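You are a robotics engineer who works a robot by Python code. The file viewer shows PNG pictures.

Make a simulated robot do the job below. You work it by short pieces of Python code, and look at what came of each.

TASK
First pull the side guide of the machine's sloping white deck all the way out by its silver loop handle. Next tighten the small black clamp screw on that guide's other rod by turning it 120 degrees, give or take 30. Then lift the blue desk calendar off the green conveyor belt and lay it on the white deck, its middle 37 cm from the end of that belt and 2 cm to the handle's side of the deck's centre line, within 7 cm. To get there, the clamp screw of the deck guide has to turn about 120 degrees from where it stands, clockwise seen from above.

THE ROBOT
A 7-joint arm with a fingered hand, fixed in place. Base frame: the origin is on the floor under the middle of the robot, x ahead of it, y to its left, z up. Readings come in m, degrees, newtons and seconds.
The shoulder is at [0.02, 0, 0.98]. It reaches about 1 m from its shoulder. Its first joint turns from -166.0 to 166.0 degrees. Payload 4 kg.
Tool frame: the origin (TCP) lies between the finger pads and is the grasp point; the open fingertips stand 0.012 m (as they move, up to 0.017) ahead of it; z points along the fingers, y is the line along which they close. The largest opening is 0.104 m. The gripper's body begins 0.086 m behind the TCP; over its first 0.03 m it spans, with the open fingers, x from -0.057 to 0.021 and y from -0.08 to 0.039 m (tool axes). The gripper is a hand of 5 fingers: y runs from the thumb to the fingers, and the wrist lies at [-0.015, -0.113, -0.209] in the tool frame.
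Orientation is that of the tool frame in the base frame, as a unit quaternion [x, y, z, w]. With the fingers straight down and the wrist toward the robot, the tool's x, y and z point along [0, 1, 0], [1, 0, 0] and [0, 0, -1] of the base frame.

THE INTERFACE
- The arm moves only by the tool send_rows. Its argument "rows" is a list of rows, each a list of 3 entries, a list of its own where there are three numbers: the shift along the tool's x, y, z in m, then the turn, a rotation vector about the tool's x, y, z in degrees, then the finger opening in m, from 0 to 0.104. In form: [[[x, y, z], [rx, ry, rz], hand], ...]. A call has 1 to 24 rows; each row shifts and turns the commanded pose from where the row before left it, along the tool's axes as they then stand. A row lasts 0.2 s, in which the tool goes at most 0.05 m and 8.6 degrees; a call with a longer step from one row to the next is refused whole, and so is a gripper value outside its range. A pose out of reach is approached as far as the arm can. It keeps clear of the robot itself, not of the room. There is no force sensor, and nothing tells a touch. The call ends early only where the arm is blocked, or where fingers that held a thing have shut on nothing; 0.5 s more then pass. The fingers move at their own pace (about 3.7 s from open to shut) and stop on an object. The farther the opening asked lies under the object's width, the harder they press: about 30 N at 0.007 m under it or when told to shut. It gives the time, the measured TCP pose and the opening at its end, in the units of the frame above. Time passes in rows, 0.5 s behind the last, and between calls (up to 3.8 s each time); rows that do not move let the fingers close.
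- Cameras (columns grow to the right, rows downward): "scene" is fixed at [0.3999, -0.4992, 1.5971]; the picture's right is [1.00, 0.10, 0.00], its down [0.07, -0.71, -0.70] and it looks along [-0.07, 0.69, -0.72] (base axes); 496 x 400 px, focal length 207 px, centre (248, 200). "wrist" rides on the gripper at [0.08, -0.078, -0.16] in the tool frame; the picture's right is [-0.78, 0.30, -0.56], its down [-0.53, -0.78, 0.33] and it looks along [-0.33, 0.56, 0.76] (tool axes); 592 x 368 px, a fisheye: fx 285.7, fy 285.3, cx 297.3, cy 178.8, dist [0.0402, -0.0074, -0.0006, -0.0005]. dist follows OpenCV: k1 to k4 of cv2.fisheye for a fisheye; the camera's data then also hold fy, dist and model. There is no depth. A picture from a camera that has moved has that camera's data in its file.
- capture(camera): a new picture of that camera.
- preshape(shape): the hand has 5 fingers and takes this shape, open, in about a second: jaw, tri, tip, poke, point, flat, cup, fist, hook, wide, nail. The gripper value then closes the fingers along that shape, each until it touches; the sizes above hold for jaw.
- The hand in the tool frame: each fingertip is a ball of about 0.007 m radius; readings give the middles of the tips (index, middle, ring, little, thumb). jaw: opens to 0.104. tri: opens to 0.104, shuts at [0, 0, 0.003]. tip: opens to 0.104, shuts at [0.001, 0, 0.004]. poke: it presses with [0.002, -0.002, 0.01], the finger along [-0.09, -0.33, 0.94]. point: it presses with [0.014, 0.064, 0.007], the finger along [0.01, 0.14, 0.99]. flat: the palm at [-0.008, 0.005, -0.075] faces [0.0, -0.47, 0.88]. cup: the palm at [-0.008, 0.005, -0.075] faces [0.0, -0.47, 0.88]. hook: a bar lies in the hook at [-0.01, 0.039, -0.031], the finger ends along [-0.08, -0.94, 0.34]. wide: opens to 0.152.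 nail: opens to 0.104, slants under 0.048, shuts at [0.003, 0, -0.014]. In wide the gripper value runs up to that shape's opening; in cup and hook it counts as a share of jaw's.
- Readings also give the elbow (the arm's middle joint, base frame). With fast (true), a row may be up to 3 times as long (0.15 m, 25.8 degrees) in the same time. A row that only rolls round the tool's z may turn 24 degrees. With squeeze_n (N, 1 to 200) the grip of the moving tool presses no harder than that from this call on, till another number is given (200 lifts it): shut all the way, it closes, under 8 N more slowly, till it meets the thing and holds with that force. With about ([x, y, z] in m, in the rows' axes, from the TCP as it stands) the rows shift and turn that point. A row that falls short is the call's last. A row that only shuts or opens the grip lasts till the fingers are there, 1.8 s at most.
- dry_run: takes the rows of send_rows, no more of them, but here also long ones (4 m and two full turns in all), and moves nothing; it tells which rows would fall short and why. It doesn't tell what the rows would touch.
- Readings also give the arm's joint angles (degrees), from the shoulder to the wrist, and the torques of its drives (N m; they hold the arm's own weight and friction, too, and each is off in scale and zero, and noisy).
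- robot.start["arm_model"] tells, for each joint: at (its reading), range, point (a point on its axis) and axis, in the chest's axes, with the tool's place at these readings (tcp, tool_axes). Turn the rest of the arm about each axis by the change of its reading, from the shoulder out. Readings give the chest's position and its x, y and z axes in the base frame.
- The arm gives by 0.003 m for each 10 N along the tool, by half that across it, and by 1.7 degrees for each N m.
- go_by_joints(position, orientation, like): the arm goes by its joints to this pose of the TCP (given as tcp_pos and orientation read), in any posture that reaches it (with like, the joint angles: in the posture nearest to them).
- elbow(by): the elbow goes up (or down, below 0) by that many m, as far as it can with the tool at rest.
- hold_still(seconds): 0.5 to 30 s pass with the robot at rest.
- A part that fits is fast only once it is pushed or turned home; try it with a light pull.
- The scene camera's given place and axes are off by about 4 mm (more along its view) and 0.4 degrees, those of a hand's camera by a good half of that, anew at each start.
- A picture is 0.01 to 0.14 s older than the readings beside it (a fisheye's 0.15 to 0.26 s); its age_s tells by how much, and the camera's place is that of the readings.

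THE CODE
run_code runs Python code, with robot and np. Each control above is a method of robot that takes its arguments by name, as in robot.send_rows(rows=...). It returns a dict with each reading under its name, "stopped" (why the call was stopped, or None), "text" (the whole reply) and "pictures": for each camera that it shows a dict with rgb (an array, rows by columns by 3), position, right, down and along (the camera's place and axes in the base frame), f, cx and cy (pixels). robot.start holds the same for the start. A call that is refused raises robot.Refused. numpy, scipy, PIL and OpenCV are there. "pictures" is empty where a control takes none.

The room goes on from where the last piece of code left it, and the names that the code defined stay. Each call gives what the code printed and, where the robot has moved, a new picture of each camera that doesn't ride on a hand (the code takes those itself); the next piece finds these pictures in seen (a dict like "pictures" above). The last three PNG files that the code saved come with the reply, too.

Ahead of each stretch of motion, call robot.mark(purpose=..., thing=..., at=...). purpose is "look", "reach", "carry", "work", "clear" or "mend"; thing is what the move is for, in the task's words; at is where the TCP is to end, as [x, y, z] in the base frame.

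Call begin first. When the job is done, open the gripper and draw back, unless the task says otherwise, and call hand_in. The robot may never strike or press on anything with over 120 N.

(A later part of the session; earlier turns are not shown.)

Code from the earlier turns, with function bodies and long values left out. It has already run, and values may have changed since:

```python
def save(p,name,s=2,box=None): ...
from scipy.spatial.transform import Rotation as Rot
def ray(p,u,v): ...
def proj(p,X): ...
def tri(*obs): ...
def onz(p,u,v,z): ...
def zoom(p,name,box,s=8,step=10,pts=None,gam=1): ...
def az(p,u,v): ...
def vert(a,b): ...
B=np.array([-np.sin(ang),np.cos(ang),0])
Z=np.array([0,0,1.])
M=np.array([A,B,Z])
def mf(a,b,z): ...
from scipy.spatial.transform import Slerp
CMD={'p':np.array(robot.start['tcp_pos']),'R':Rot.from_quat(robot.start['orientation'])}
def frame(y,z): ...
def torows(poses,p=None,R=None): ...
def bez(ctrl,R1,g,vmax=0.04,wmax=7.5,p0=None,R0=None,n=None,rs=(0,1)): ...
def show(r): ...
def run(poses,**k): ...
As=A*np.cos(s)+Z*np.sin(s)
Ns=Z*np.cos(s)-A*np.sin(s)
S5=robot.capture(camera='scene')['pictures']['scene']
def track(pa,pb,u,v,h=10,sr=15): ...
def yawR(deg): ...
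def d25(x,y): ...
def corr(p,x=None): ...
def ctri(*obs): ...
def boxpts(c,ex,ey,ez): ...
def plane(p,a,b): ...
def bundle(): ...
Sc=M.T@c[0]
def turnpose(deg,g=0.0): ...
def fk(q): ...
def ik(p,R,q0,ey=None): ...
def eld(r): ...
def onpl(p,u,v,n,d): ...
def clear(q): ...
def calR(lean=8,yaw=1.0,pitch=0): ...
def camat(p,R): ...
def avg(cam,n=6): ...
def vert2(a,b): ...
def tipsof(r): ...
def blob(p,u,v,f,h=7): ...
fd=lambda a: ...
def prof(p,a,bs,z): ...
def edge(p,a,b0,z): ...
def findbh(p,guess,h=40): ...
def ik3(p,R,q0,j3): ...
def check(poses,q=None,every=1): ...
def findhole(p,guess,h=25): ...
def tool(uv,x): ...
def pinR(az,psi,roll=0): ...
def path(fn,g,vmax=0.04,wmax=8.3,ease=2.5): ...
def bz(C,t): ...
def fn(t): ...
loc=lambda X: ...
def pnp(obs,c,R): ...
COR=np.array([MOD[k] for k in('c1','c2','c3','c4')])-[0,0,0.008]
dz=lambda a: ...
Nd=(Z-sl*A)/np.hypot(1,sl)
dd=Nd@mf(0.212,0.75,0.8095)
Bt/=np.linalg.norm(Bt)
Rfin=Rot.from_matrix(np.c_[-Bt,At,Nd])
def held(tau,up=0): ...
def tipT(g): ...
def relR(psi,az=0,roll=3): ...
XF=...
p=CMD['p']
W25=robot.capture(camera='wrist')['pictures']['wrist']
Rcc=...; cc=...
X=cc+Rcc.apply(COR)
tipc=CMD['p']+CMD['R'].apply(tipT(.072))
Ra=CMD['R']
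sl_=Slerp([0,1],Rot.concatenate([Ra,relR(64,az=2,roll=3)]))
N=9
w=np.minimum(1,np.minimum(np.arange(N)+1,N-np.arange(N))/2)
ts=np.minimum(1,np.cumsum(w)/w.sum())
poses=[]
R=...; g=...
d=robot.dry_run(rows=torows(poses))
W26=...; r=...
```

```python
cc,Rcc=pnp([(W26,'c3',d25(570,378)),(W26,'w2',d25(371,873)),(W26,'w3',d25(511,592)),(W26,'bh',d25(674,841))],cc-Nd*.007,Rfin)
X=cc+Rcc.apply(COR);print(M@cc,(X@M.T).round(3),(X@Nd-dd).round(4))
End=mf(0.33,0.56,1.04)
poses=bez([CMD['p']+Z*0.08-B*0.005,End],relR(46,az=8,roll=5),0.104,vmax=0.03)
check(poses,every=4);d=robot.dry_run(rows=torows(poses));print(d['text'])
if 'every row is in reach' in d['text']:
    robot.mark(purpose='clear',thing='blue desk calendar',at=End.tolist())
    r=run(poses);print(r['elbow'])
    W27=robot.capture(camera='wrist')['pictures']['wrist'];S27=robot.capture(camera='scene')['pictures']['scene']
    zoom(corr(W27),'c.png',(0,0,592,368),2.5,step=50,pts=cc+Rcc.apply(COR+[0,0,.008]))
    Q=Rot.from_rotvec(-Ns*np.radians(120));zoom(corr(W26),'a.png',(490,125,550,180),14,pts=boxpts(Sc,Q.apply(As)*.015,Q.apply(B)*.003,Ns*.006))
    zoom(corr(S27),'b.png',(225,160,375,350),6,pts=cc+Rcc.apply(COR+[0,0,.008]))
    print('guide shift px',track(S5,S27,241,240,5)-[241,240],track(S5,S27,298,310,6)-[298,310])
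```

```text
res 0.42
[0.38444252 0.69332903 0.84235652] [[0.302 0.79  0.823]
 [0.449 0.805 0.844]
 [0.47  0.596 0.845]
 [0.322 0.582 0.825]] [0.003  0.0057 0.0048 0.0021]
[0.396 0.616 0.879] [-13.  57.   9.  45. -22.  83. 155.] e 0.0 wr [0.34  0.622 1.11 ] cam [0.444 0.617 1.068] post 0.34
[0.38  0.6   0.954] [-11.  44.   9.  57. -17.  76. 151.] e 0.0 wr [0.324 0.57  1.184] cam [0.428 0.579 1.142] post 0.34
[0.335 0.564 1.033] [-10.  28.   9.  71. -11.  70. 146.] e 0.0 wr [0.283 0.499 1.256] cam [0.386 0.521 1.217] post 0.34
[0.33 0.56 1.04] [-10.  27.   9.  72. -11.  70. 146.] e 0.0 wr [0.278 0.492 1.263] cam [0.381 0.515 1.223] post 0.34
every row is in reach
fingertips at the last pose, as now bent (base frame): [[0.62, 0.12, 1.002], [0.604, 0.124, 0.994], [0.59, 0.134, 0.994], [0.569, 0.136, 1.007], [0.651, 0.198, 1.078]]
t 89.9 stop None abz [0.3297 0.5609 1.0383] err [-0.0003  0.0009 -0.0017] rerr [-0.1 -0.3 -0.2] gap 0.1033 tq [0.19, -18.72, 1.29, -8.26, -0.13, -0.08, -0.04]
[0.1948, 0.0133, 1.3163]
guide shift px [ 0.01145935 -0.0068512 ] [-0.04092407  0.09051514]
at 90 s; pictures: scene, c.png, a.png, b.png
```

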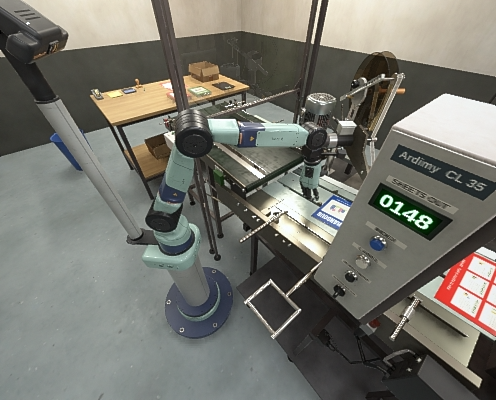

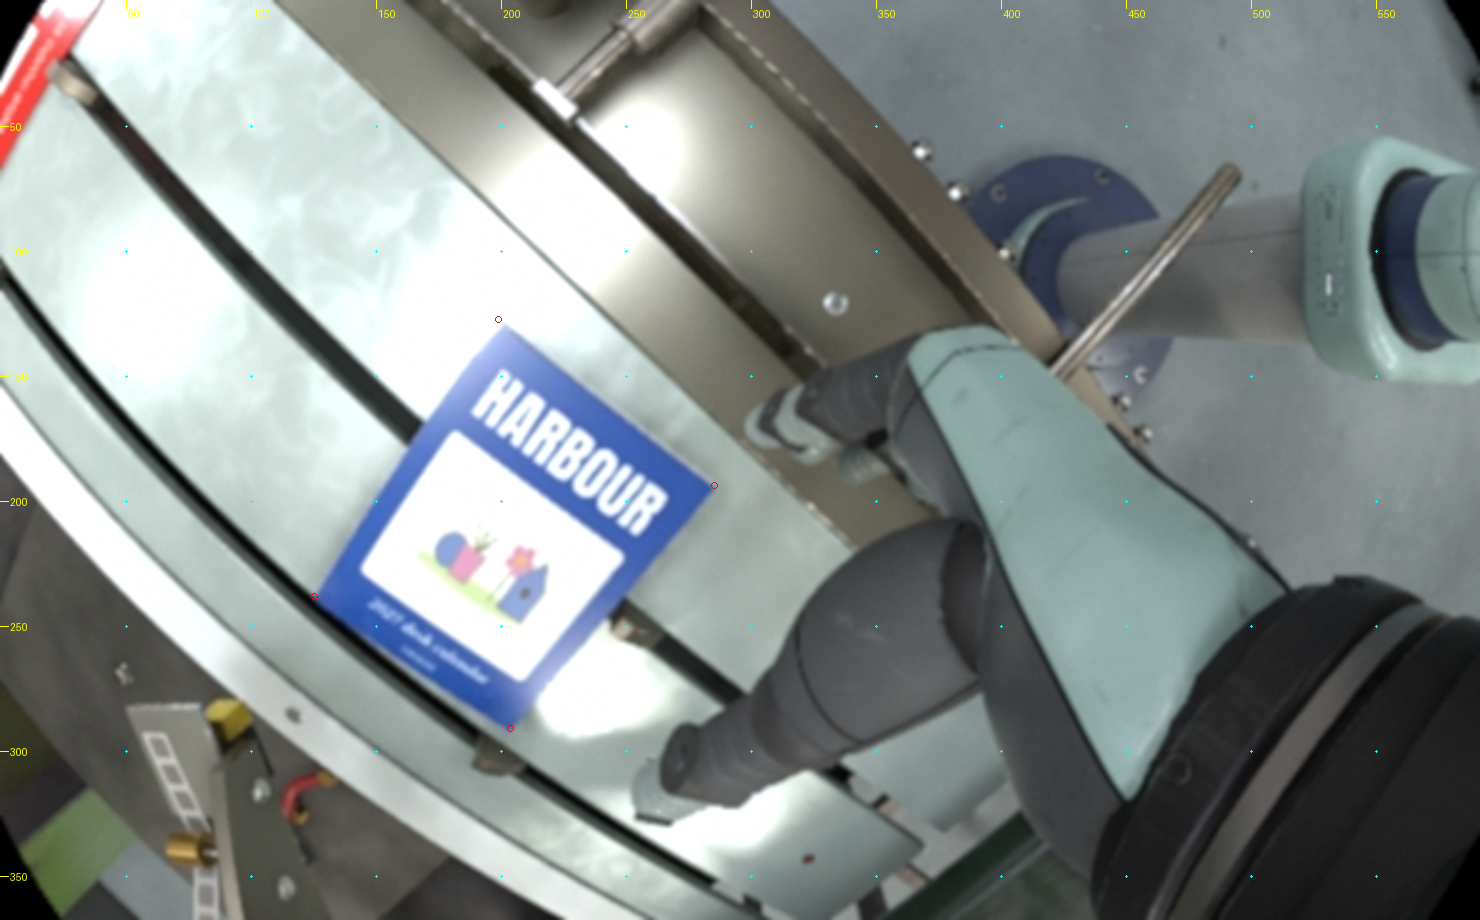

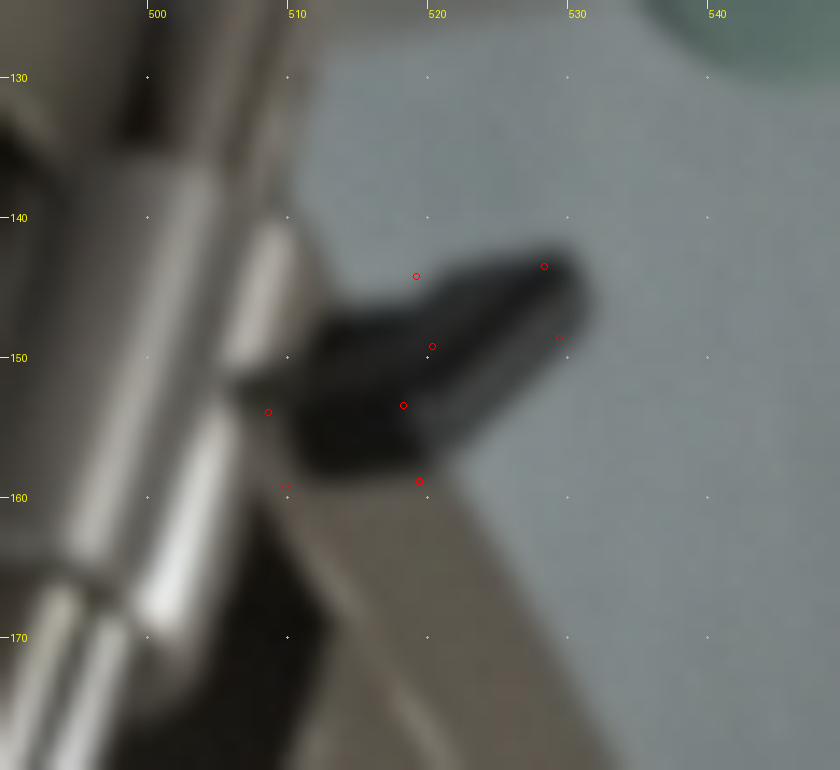

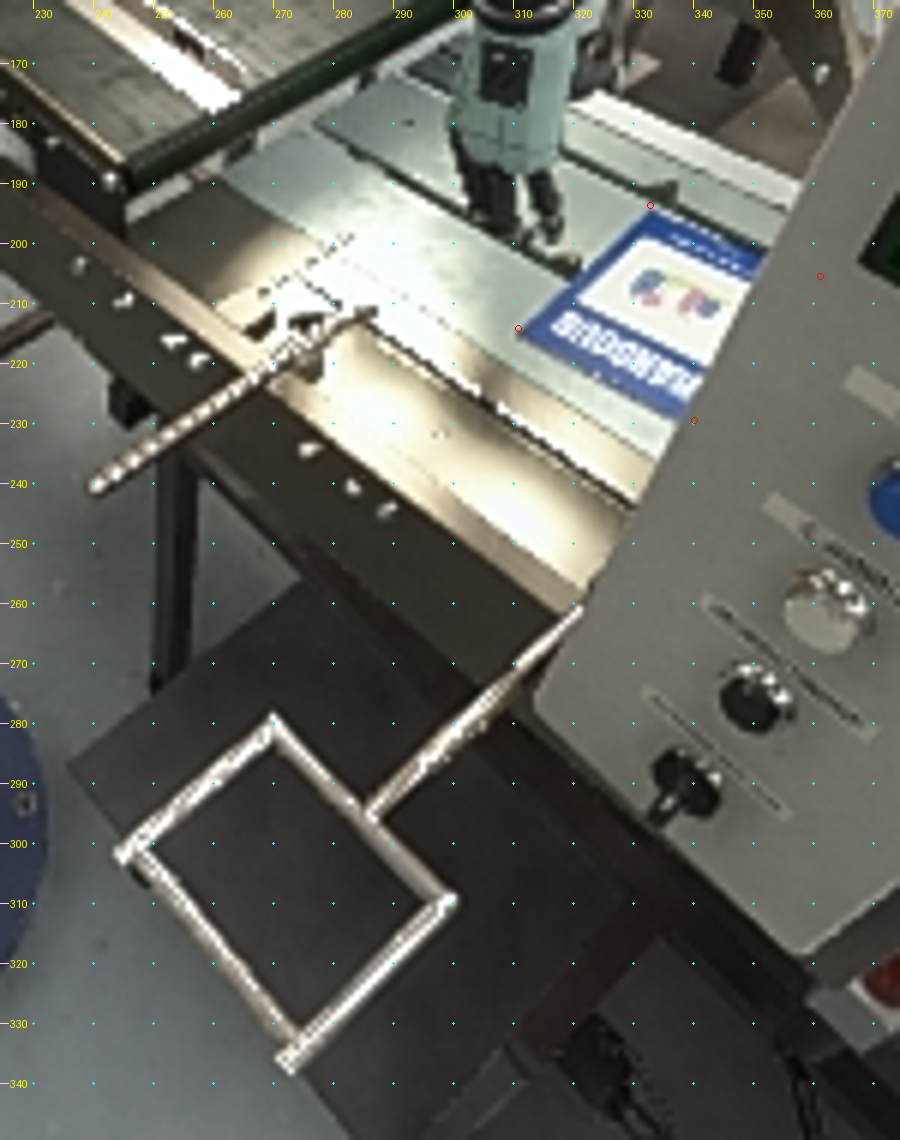

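Request:
hand_in()

```text
Handed in.
```

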